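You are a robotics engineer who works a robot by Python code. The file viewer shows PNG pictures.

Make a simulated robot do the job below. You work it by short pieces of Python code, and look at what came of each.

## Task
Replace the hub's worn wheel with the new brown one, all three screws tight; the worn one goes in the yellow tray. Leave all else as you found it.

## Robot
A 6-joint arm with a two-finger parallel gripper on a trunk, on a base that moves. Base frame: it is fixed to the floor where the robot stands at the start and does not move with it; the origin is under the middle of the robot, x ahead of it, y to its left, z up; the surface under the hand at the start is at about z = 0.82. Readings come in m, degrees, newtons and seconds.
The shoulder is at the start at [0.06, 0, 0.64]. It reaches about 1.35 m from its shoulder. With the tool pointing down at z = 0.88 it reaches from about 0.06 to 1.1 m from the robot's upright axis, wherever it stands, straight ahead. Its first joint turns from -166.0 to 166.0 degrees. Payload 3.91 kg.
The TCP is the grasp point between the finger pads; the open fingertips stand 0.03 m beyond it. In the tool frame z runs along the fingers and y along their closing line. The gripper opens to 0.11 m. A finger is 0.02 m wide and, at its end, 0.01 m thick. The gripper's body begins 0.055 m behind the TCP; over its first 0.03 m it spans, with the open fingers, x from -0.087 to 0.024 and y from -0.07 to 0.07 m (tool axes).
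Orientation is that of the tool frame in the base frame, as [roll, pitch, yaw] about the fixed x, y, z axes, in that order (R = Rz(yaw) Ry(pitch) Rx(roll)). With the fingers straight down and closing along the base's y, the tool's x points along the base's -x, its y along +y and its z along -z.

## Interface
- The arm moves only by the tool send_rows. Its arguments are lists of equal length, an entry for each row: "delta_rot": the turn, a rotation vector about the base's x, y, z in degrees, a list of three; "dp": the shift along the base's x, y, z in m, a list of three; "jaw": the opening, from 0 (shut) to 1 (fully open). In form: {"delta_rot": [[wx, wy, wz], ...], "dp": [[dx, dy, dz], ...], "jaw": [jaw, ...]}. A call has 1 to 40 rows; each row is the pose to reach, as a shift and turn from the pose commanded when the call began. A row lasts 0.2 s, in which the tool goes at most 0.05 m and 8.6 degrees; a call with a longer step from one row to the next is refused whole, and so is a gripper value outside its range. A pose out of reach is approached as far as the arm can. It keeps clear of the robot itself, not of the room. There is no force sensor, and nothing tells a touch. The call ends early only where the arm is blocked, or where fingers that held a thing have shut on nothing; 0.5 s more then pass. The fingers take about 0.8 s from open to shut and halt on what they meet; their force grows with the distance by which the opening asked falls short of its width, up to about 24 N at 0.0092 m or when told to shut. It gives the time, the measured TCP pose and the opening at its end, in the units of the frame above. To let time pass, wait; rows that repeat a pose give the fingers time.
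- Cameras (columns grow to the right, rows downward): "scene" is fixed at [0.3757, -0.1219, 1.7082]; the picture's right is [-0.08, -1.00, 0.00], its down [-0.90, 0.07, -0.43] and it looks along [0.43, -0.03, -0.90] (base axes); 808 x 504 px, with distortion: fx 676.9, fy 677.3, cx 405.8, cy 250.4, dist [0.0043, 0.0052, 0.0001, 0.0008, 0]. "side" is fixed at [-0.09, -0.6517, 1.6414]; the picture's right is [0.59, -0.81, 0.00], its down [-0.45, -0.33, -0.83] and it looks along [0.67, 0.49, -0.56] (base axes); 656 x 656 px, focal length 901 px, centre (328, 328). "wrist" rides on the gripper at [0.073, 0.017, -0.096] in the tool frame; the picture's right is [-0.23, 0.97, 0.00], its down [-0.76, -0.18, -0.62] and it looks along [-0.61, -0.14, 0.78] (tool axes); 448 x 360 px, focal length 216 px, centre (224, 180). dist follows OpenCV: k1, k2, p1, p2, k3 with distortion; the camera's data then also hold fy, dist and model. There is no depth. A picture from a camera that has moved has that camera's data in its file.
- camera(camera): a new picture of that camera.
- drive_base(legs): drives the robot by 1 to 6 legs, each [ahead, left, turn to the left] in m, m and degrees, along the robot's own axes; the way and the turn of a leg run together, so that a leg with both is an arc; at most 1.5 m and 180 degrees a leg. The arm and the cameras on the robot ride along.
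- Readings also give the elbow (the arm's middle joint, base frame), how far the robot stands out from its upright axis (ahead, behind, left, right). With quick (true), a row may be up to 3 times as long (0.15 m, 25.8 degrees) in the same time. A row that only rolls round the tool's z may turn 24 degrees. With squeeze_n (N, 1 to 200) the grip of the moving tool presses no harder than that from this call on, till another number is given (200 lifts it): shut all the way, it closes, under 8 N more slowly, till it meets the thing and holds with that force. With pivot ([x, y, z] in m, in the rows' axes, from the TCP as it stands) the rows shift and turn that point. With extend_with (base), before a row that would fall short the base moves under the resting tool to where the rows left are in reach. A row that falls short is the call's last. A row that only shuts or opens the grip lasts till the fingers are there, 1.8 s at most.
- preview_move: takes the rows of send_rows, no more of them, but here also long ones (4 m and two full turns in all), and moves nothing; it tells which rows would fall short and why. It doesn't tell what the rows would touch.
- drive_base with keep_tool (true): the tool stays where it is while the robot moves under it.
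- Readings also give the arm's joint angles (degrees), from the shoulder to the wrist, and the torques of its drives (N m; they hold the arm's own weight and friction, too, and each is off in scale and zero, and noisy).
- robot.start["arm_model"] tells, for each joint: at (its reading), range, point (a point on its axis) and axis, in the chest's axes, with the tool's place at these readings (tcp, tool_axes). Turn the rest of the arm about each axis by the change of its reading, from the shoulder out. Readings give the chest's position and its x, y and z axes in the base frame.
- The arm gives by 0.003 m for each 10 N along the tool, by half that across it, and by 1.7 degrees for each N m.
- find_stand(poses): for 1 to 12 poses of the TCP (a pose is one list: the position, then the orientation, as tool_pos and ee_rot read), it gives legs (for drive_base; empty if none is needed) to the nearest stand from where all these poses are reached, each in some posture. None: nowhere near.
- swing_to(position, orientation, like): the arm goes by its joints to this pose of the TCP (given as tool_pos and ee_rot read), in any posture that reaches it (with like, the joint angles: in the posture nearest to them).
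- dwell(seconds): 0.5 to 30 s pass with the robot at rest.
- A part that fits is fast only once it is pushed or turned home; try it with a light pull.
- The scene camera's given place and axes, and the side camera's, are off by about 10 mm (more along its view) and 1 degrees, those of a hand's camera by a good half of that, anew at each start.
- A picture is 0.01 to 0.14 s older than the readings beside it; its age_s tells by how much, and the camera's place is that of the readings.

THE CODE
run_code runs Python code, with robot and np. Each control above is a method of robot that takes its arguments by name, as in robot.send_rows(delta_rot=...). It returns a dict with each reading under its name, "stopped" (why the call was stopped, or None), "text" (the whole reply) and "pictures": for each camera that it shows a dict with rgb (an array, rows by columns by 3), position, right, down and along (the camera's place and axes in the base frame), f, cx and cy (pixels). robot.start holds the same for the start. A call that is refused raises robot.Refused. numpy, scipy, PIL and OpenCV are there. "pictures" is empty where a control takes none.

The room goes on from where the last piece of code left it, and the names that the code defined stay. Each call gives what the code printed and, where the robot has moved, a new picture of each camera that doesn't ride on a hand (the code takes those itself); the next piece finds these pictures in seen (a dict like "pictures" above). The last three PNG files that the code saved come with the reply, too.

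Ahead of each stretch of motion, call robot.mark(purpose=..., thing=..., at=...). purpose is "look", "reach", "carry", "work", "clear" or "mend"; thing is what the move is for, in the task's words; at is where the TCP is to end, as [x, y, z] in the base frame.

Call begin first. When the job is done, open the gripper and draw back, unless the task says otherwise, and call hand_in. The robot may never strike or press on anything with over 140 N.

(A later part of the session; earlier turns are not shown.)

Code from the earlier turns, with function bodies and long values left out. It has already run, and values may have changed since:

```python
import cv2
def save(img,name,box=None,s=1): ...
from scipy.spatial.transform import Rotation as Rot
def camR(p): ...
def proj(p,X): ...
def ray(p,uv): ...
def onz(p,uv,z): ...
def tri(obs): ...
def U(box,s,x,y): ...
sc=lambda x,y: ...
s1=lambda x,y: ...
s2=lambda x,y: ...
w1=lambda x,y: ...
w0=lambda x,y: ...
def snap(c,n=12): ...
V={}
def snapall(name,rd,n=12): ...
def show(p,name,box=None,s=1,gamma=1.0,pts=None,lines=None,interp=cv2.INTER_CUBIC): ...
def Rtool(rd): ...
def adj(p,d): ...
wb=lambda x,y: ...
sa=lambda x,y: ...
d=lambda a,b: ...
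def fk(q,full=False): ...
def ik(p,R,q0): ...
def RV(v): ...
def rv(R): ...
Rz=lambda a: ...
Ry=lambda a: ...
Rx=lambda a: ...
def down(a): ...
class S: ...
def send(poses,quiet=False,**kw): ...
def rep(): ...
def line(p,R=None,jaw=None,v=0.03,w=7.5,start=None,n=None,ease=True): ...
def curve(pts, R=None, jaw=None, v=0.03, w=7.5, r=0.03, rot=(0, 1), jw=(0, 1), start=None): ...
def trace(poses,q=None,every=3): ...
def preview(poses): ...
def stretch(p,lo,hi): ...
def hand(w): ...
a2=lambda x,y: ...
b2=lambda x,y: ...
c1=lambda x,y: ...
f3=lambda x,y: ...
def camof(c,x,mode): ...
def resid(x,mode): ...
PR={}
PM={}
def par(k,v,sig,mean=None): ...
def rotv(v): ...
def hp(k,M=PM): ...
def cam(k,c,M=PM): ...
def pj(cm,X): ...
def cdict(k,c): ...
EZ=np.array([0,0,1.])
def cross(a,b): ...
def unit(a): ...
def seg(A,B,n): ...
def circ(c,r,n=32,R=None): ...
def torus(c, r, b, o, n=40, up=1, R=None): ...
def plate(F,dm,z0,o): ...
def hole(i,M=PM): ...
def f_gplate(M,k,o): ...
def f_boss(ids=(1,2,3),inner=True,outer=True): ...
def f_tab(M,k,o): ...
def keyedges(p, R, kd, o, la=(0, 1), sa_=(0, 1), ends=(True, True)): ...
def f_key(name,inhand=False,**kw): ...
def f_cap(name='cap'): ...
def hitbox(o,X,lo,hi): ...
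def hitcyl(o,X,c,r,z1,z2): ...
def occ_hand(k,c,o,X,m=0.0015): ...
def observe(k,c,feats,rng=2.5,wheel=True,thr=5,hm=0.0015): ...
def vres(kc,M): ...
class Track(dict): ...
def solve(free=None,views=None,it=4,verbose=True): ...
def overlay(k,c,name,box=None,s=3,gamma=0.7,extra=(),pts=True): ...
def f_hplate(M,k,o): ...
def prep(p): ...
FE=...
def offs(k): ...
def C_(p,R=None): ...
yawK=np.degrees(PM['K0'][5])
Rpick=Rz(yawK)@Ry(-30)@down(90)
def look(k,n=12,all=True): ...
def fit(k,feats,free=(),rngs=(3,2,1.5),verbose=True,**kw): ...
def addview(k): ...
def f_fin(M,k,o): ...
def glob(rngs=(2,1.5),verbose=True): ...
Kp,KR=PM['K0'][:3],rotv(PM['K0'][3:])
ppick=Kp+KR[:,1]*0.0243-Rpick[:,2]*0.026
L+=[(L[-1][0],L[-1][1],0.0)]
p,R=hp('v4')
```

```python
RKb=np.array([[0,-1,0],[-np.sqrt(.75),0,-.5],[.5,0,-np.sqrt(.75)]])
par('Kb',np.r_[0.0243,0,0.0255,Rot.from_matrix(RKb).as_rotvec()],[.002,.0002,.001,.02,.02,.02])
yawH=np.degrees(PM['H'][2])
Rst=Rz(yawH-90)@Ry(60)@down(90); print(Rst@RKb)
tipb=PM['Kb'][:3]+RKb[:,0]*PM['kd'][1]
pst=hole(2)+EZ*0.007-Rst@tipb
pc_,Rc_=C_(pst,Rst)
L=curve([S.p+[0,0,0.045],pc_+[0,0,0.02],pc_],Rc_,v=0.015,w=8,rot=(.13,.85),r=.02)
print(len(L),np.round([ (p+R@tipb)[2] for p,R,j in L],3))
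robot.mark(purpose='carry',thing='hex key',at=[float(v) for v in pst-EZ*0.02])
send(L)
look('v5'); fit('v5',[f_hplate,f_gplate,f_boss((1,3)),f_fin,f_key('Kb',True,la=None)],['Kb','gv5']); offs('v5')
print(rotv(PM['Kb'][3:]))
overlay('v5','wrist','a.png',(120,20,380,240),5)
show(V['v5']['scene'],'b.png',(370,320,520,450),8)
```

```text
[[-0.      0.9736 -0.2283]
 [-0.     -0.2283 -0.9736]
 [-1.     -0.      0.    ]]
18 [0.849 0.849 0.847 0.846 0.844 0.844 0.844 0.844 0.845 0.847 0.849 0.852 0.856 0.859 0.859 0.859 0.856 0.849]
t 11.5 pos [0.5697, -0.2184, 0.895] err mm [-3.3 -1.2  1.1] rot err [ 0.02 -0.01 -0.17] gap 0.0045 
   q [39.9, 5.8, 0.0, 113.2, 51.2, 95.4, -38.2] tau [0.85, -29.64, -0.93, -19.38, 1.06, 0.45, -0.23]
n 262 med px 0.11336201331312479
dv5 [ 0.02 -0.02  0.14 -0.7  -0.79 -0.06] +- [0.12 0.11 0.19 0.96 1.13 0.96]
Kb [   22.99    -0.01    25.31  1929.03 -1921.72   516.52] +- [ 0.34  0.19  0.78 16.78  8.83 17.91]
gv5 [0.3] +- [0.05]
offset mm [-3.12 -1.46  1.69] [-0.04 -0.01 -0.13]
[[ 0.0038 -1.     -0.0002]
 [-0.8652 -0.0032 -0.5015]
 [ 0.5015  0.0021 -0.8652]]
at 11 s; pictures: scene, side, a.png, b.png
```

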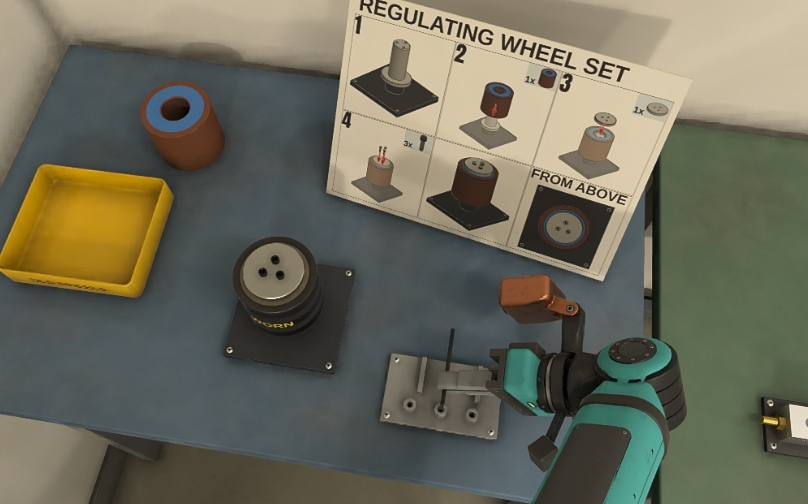

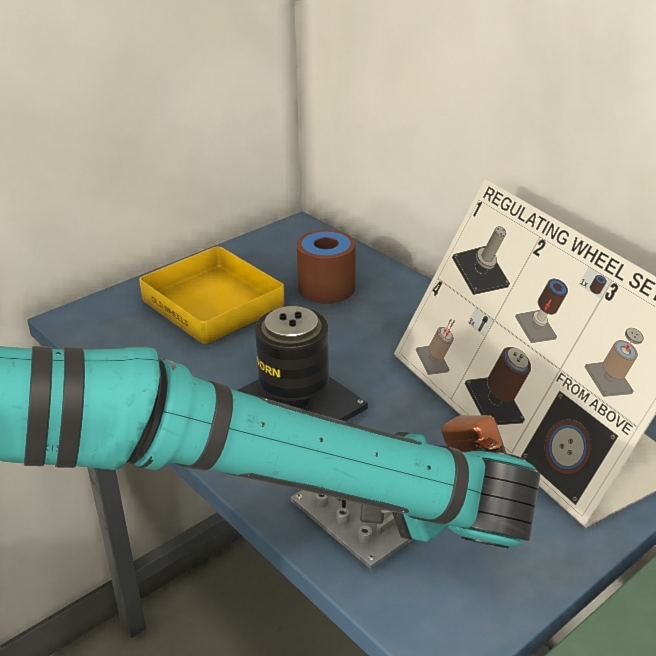

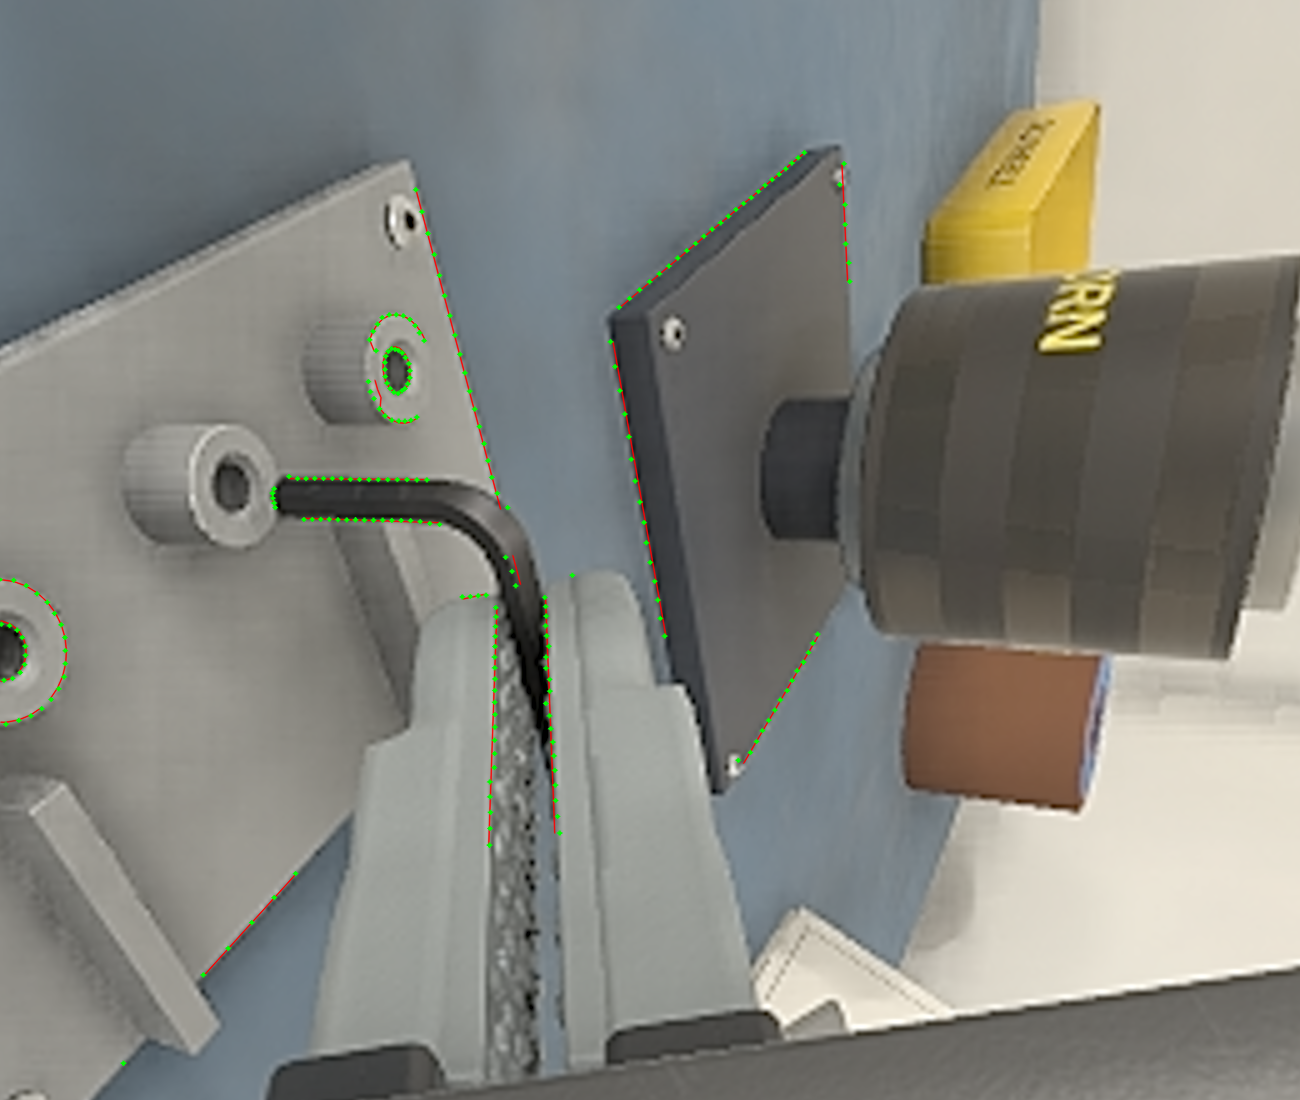

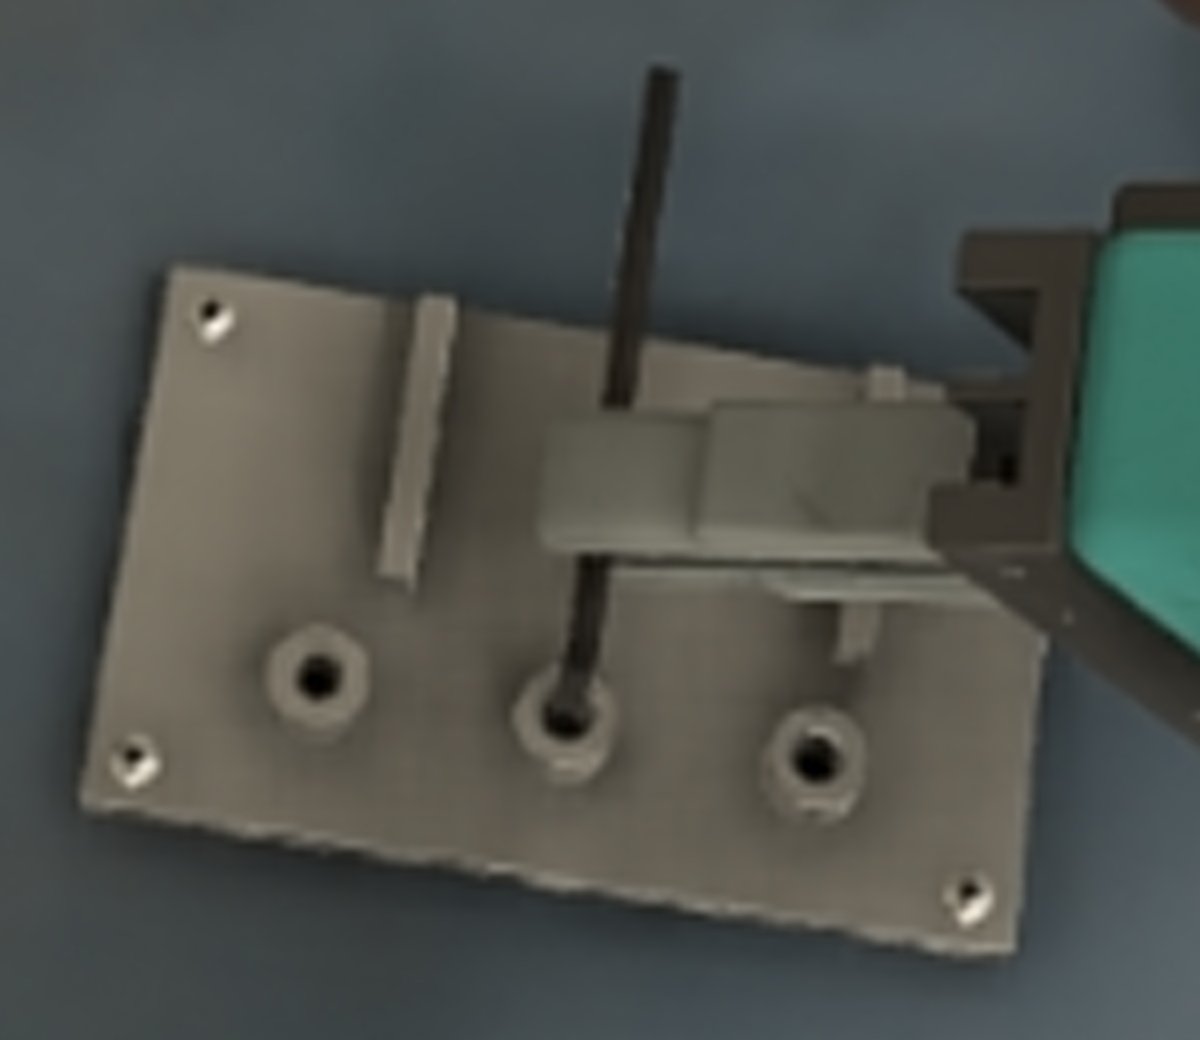

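```python
def f_hplate(M,k,o): return [(X,m&(w==1),w) for X,m,w in plate(M['H'],M['hp'],M['z0'][0],o)]
par('bolt',[0.037,0.067,0.0095,0.0015,0.067,0.013],[.002,.002,.002,.0005,.002,.002])
def f_bolt(M,k,o):
    a,b,h,r=M['bolt'][:4]; F=M['H']; R=rotv([0,0,F[2]]); c=np.array([F[0],F[1],M['z0'][0]+h])
    return [(circ(c+R@np.array([a*i,b*j,0]),r,12),np.full(12,np.linalg.norm(c+R@np.array([a*i,b*j,0])-o)<0.21),.7) for i in (1,-1) for j in (1,-1)]
PR['hp']=(np.array([0.045,0.075,0.006,0.0008]),np.array([.0001,.0001,.001,.0004])); PR['gp'][1][:2]=0.0001; PR['boss'][1][2]=0.00005
FE['v4','wrist']=[f_hplate,f_boss(),f_fin,f_key('Kb',True,la=None)]
FE['v5','wrist']=[f_hplate,f_gplate,f_boss((1,),outer=False),f_boss((2,3)),f_fin,f_key('Kb',True,la=None)]
FE['v5','scene']=[f_boss((1,3),outer=False),f_key('Kb',True,sa_=None)]
for k in ('v1','v2','v3','v4','v5'): FE[k,'wrist'].append(f_bolt)
glob((2,1.5,1.5))
def keyw(k,name,inhand=True):
    p,R=PM[name][:3],rotv(PM[name][3:])
    if inhand: a,B=hp(k); p,R=a+B@p,B@R
    return p,R,p+R[:,0]*PM['kd'][1]
kp,kR,tip=keyw('v5','Kb'); print('tip-hole',(tip-hole(2))*1000,kR)
print(keyw('v4','Kb'),keyw('v4','K0',False))
offs('v5')
overlay('v5','wrist','a.png',(100,40,260,170),8)
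```

```text
n 2534 med px 0.10022134286527298
scene [  8.48   5.08   2.65  -7.73   0.91 -10.07] +- [2.55 2.81 1.19 3.24 2.89 1.35]
side [-2.44 -3.4  -1.85  2.4  -3.45 12.64] +- [2.44 2.98 2.3  2.34 1.99 1.72]
wrist [-2.2   0.25  3.71  5.47 -1.74  2.16] +- [0.1  0.27 0.68 1.03 0.74 0.68]
z0 [820.62] +- [0.59]
H [ 572.12 -196.6  -229.51] +- [0.47 0.33 1.17]
hp [44.99 75.    7.34  0.67] +- [0.09 0.08 0.43 0.38]
boss [-22.08  -0.02  39.98  21.87   7.86   3.34   1.31] +- [0.14 0.11 0.04 0.41 0.04 0.03 0.09]
G [ 700.09   -0.1  -226.84] +- [0.53 0.35 3.  ]
gp [74.99 75.02 10.96  0.69] +- [0.09 0.09 0.49 0.37]
fin [ 9.82 29.94  0.67] +- [0.07 0.4  0.22]
cap [700.3   -0.16 970.24  35.94   0.92] +- [0.57 0.34 0.73 0.17 0.49]
tab [ 490.   -221.66] +- [50. 50.]
kd [92.05 32.6   4.76  8.  ] +- [0.26 0.26 0.04 2.  ]
K0 [ 567.24 -241.2   842.25    6.72  -20.88 -222.97] +- [ 0.47  0.33  0.53  4.14 10.22  2.65]
dv0 [ 0.08  0.12 -0.02  0.2  -0.38  0.  ] +- [0.34 0.34 0.33 1.02 1.22 1.07]
dv1 [ 0.06  0.03  0.17 -0.37  0.02  0.87] +- [0.28 0.29 0.33 1.24 1.29 1.22]
dv2 [ 0.27  0.18 -0.4   0.48  0.62  0.55] +- [0.22 0.21 0.24 1.27 1.37 1.14]
dv3 [-0.77 -0.32  0.12 -0.46 -0.27 -0.36] +- [0.22 0.22 0.24 1.31 1.43 1.24]
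gv0 [0.19] +- [0.29]
gv1 [0.13] +- [0.22]
gv2 [0.] +- [0.2]
gv3 [-0.23] +- [0.21]
dv4 [ 0.35  0.01  0.13 -0.17 -0.39 -0.74] +- [0.21 0.22 0.23 1.41 1.43 1.31]
gv4 [0.11] +- [0.22]
Kb [   23.23    -0.01    25.21  1925.76 -1920.86   516.69] +- [ 0.4   0.19  0.57 11.48  7.41  9.51]
dv5 [ 0.03 -0.   -0.03 -0.78 -0.59  0.21] +- [0.22 0.31 0.26 1.18 1.29 1.21]
gv5 [0.14] +- [0.22]
bolt [36.86 66.73 10.28  1.47 67.   13.  ] +- [0.11 0.14 0.43 0.04 2.   2.  ]
tip-hole [ 1.6645 -0.166   7.8021] [[-0.0035  0.9727 -0.2321]
 [ 0.0056 -0.2321 -0.9727]
 [-1.     -0.0047 -0.0046]]
(array([ 0.5688, -0.2409,  0.8427]), array([[ 0.9759,  0.2182,  0.0013],
       [-0.2182,  0.9759,  0.0012],
       [-0.001 , -0.0014,  1.    ]]), array([ 0.6006, -0.248 ,  0.8427])) (array([ 0.5672, -0.2412,  0.8422]), array([[ 0.975 ,  0.221 , -0.0215],
       [-0.2212,  0.9752, -0.0044],
       [ 0.02  ,  0.009 ,  0.9998]]), array([ 0.599 , -0.2484,  0.8429]))
offset mm [-3.11 -1.45  1.52] [-0.04 -0.   -0.11]
at 11 s; pictures: a.png
```

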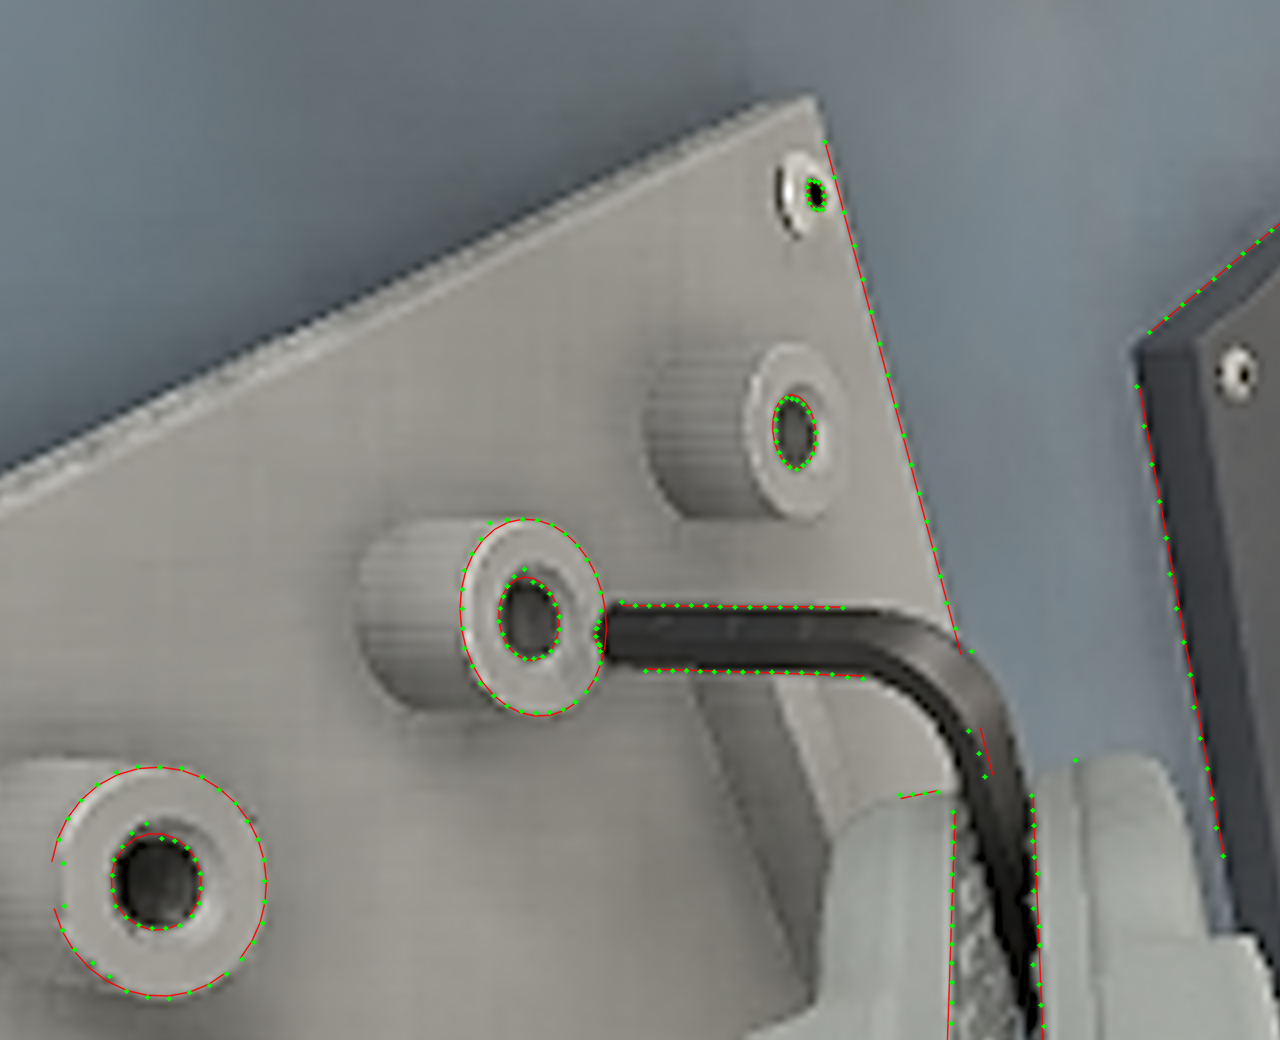

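```python
PM['kd'][3]=0.011; PR['kd'][0][3]=0.011; PR['kd'][1][3]=1e-5
fKb=[f_hplate,f_gplate,f_boss((1,),outer=False),f_boss((3,)),f_bolt,f_key('Kb',True,la=None,sa_=(0,.5),ends=(False,False))]
send(line(S.p+hole(2)+EZ*0.0008-tip,v=0.004))
look('v6',all=False); fit('v6',fKb); offs('v6')
kp,kR,tip=keyw('v6','Kb'); print('tip-hole',(tip-hole(2))*1000)
overlay('v6','wrist','a.png',(100,40,260,170),8,pts=False)
```

```text
t 12.2 pos [0.5682, -0.2178, 0.8877] err mm [-3.1 -0.8  0.8] rot err [ 0.02 -0.01 -0.17] gap 0.0045 
   q [39.9, 6.1, 0.0, 113.7, 51.1, 94.9, -38.8] tau [0.32, -29.59, -0.64, -19.25, 1.03, 0.51, -0.17]
n 213 med px 0.08183247446032403
dv6 [ 0.74  0.07  0.38 -0.36 -0.49  0.51] +- [0.11 0.09 0.16 0.96 1.07 0.89]
offset mm [-1.76 -1.24  1.12] [-0.08 -0.03 -0.09]
tip-hole [1.36   0.1757 0.384 ]
at 12 s; pictures: scene, side, a.png
```

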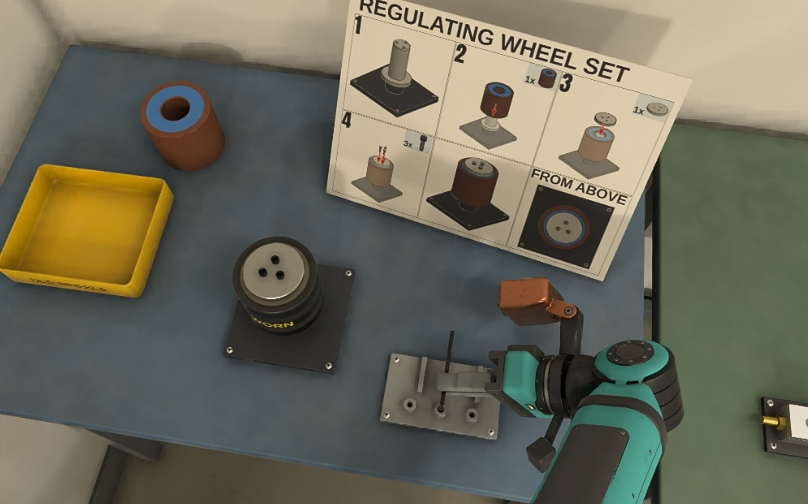

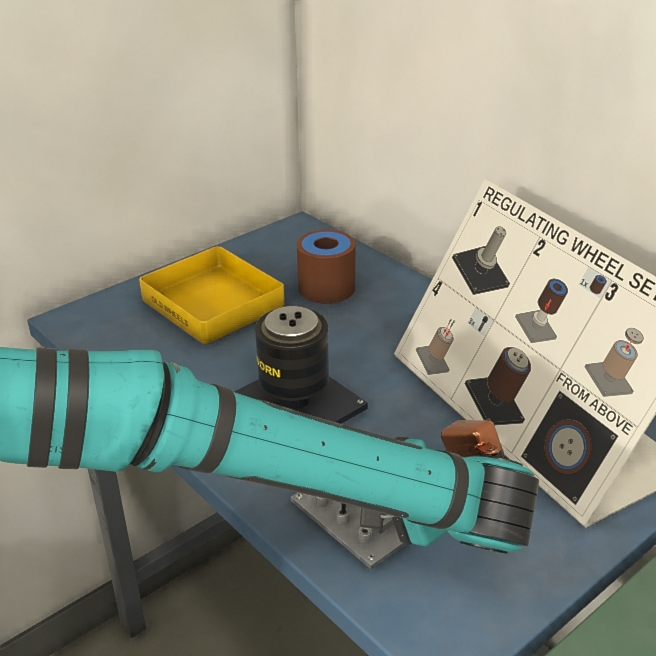

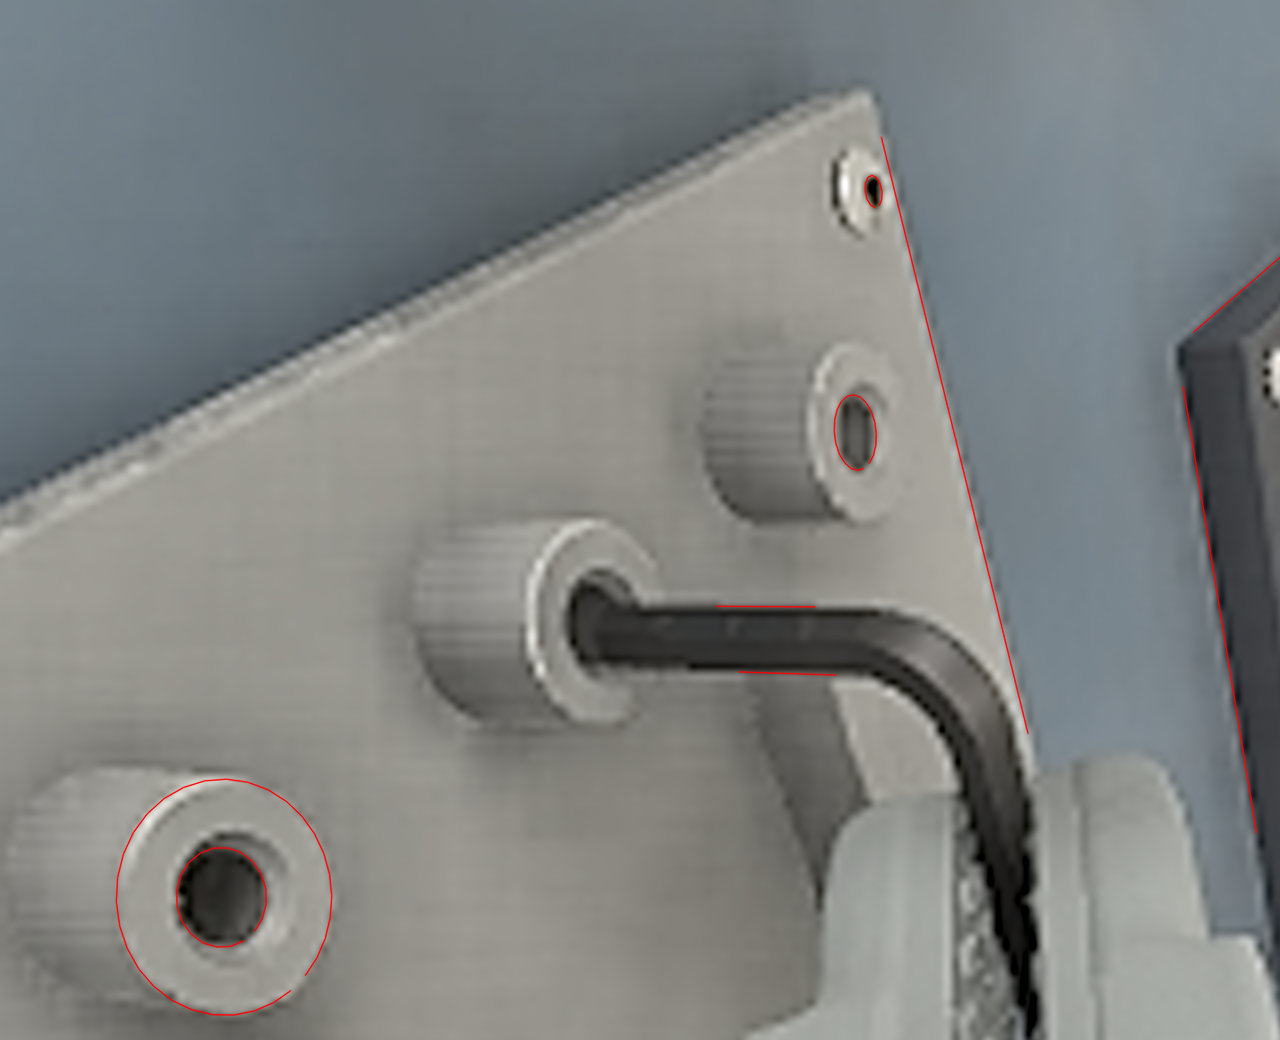

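```python
send(line(S.p+hole(2)-EZ*0.0003-tip,v=0.004))
look('v7',all=False); fit('v7',fKb); offs('v7')
kp,kR,tip=keyw('v7','Kb'); print('tip-hole',(tip-hole(2))*1000)
overlay('v7','wrist','a.png',(140,70,240,150),10,pts=False)
```

```text
t 13.0 pos [0.5691, -0.2191, 0.8872] err mm [-0.9 -1.9  0.9] rot err [ 0.02 -0.01 -0.17] gap 0.0045 
   q [40.1, 6.0, 0.0, 113.8, 51.0, 94.9, -39.0] tau [0.34, -29.15, -0.32, -19.06, 1.09, 0.56, -0.19]
n 209 med px 0.08071814682243365
dv7 [-0.93 -0.09 -0.23 -0.34  0.02  0.47] +- [0.11 0.09 0.17 0.97 1.09 0.9 ]
offset mm [-2.41 -1.63  0.98] [-0.02  0.02 -0.07]
tip-hole [-0.691  -0.3515 -0.4092]
at 13 s; pictures: scene, side, a.png
```

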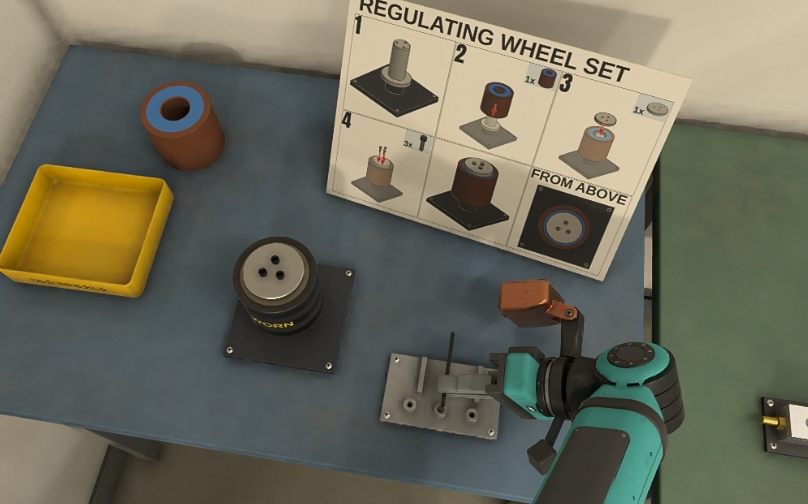

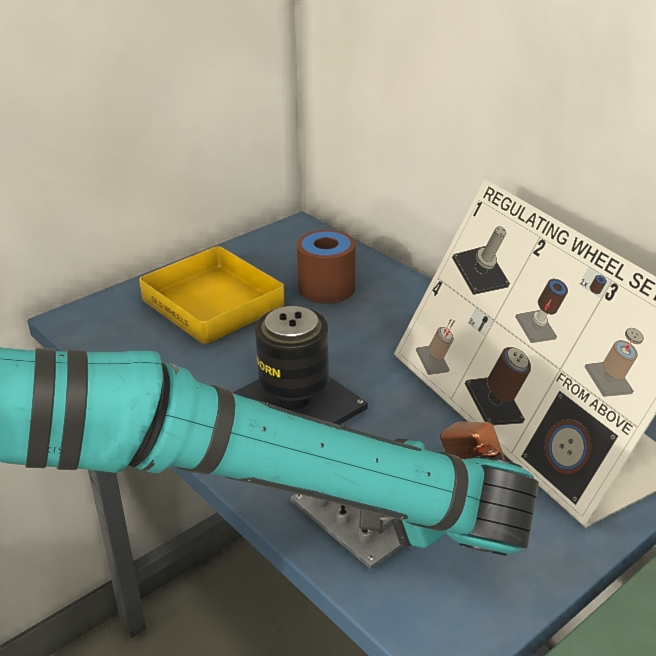

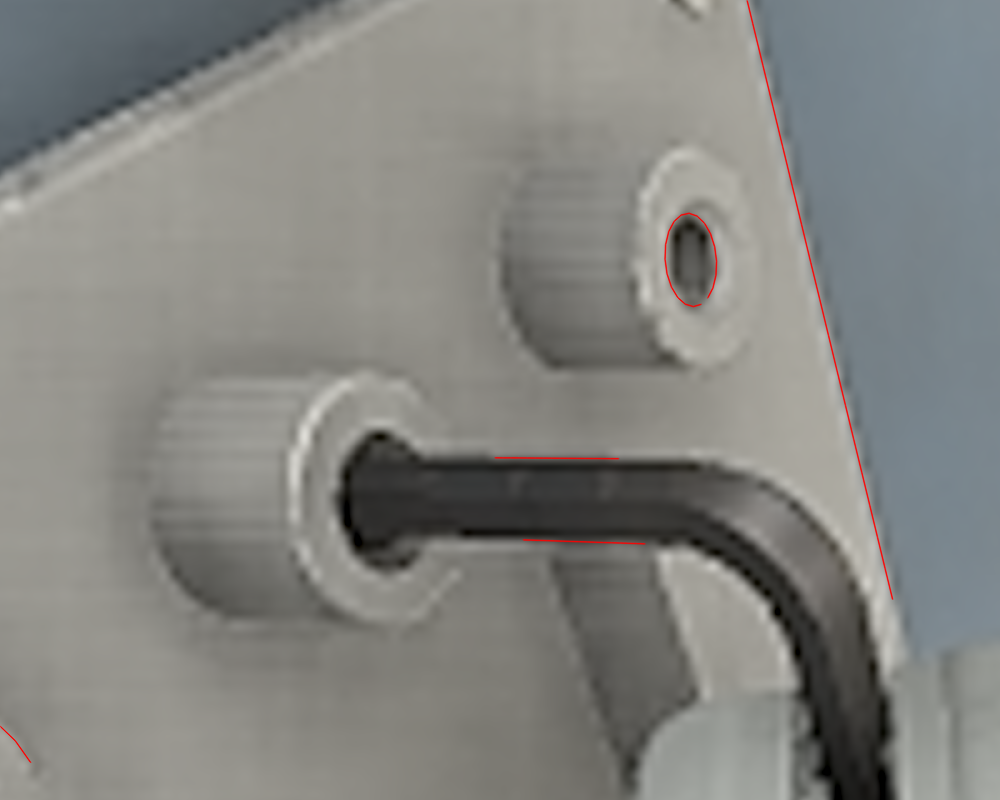

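```python
send(line(S.p+[0.0004,0.0002,-0.004],v=0.002))
look('v8',all=False); fit('v8',fKb); offs('v8')
kp,kR,tip=keyw('v8','Kb'); print('tip-hole',(tip-hole(2))*1000)
overlay('v8','wrist','a.png',(140,70,240,150),10,pts=False)
```

```text
t 14.4 pos [0.5692, -0.2163, 0.8829] err mm [-1.2  0.7  0.6] rot err [ 0.02 -0.01 -0.07] gap 0.0045 
   q [39.8, 6.3, 0.0, 114.0, 51.0, 94.6, -39.2] tau [0.05, -29.46, -0.8, -19.55, 1.43, 0.33, -0.25]
n 210 med px 0.10215060336025282
dv8 [-0.33 -0.13  0.01 -0.24 -0.14  0.31] +- [0.1  0.09 0.16 0.97 1.11 0.9 ]
offset mm [-0.99 -0.47  0.83] [-0.09  0.05 -0.03]
tip-hole [ 1.0792  0.9416 -4.5801]
at 14 s; pictures: scene, side, a.png
```

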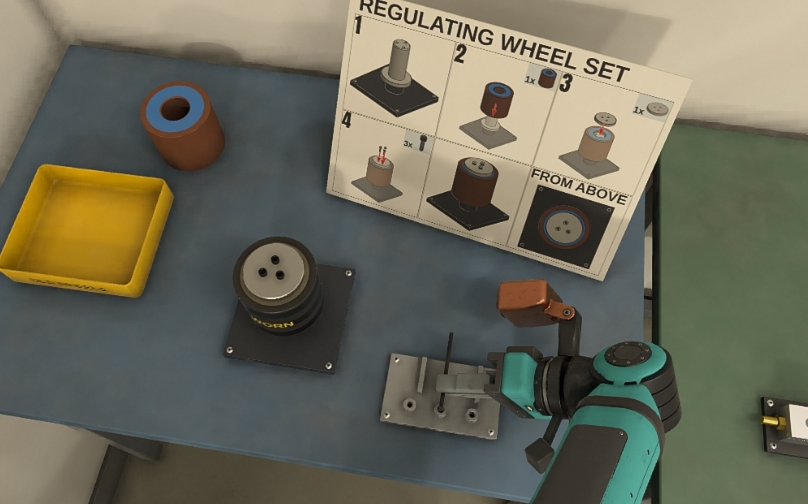

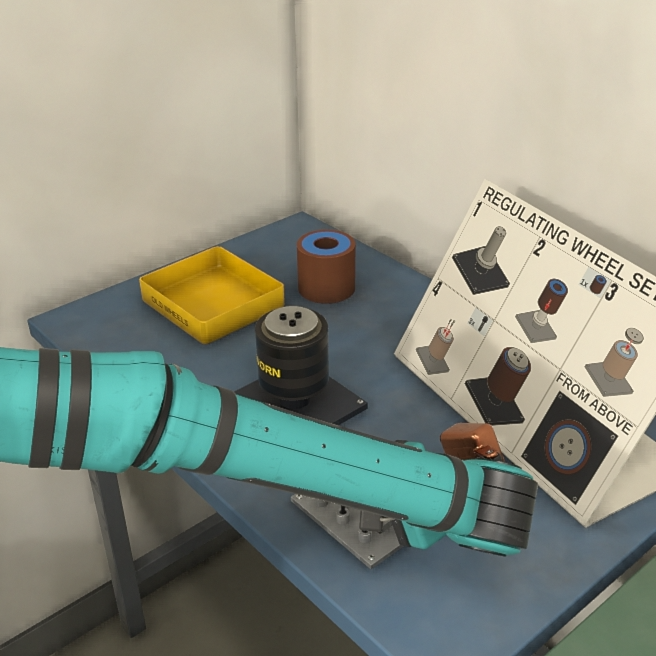

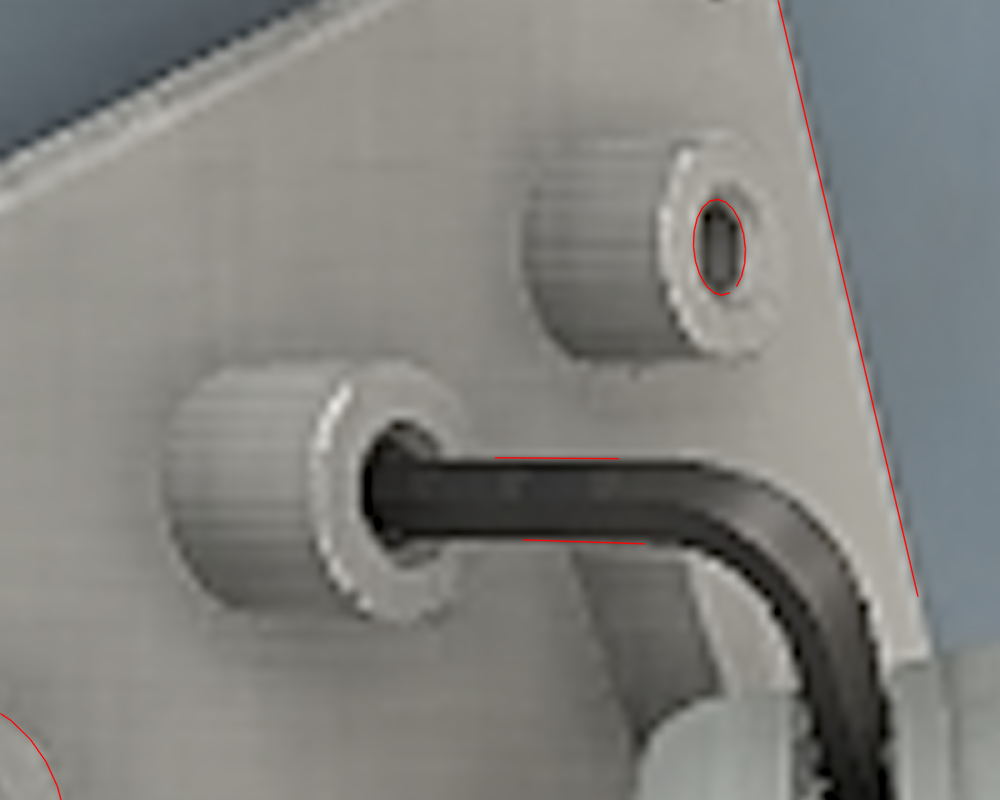

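```python
send(line(S.p+[-0.0003,-0.0002,-0.0095],v=0.003))
fKb2=fKb[:-1]+[f_key('Kb',True,la=None,sa_=(0,.2),ends=(False,False))]
look('v9',all=False); fit('v9',fKb2); offs('v9')
kp,kR,tip=keyw('v9','Kb'); print('tip-hole',(tip-hole(2))*1000)
overlay('v9','wrist','a.png',(140,70,240,150),10,pts=False)
```

```text
t 15.8 pos [0.5689, -0.2175, 0.8726] err mm [-1.2 -0.3 -0.2] rot err [ 0.02 -0.01 -0.17] gap 0.0045 
   q [39.9, 6.6, 0.0, 114.6, 51.0, 93.9, -40.0] tau [0.95, -30.14, -0.54, -19.19, 1.09, 0.56, -0.22]
n 218 med px 0.08846337560332625
dv9 [-0.03  0.49  0.16  0.47 -0.41  0.55] +- [0.11 0.09 0.16 1.01 1.09 0.9 ]
offset mm [-0.9  -0.44  0.9 ] [-0.07 -0.02 -0.06]
tip-hole [  0.9361   0.7987 -14.0145]
at 16 s; pictures: scene, side, a.png
```

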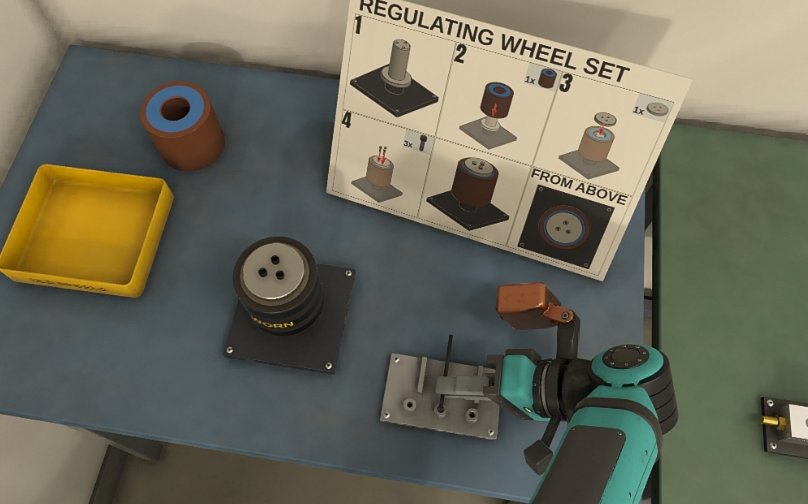

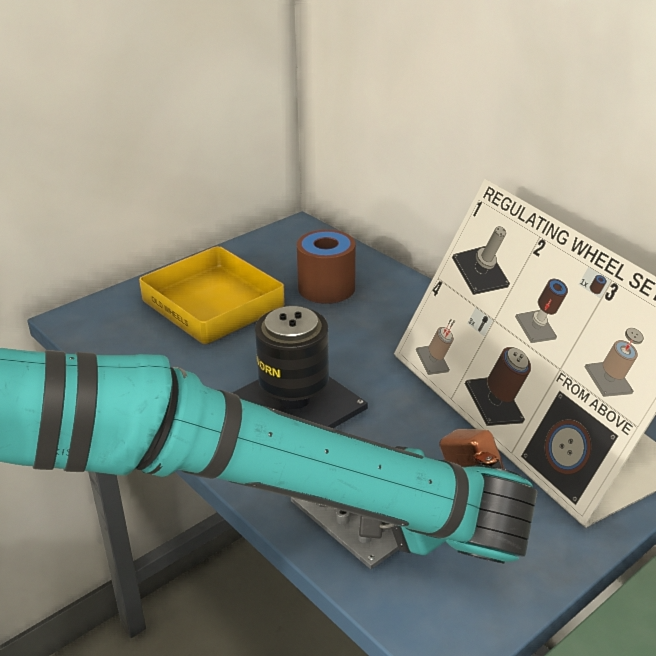

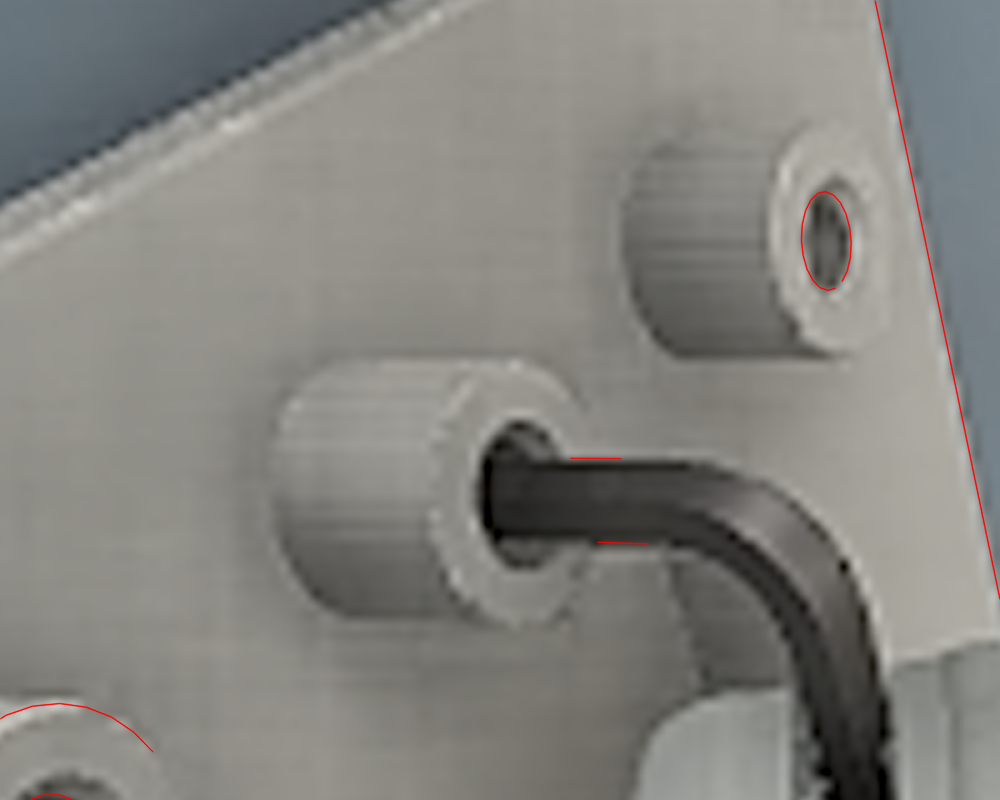

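```python
def about(pt_t,p1,R1,jaw=None,start=None,**kw):
    # a line for the tool-frame point pt_t
    a,Ra,ja=start if start is not None else (S.p,S.R,S.jaw); pt_t=np.array(pt_t)
    return [(p-R@pt_t,R,j) for p,R,j in line(p1+R1@pt_t,R1,jaw,start=(a+Ra@pt_t,Ra,ja),**kw)]
Rc=down(yawH); uH=Rz(yawH)[:,0]
pc0=hole(2)+uH*0.012+EZ*(0.0185+0.028)
robot.mark(purpose='reach',thing='hex key (grip from above)',at=[float(v) for v in pc0-EZ*0.007])
L=[(S.p.copy(),S.R.copy(),0.135)]
L+=about([0,0,0.027],*C_(pc0,Rc),start=L[-1],w=8)
send(L)
look('v10'); 
par('K1',np.r_[hole(2)+uH*0.002+EZ*0.0185,Rot.from_matrix(Rz(yawH)@Ry(5)@Rz(-yawH)@kR).as_rotvec()],[.004]*3+[.2]*3)
fit('v10',[f_hplate,f_gplate,f_boss((1,3)),f_bolt,f_fin],['gv10']); offs('v10')
ex=[X for X,m,w in f_key('K1')(PM,'v10',cam('v10','wrist')[0])]
overlay('v10','wrist','a.png',(110,40,350,240),5,pts=False,extra=ex)
ex=[X for X,m,w in f_key('K1')(PM,'v10',cam('v10','side')[0])]
overlay('v10','side','b.png',(280,420,440,580),7,extra=ex)
```

```text
t 18.5 pos [0.5618, -0.1933, 0.8895] err mm [-1.4  0.6  1.4] rot err [ 0.23 -0.09  0.14] gap 0.0145 
   q [21.2, -4.2, 0.0, 113.6, 0.2, 70.3, -8.3] tau [0.94, -19.94, -0.47, -20.93, 0.27, -0.33, -0.11]
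n 269 med px 0.13831298113944346
dv10 [-0.37 -0.11 -0.4   3.66 -0.45 -1.99] +- [0.09 0.1  0.09 1.11 1.26 0.86]
gv10 [0.05] +- [0.05]
offset mm [-2.   -0.28  1.13] [ 0.35 -0.16 -0.03]
at 18 s; pictures: scene, side, a.png, b.png
```

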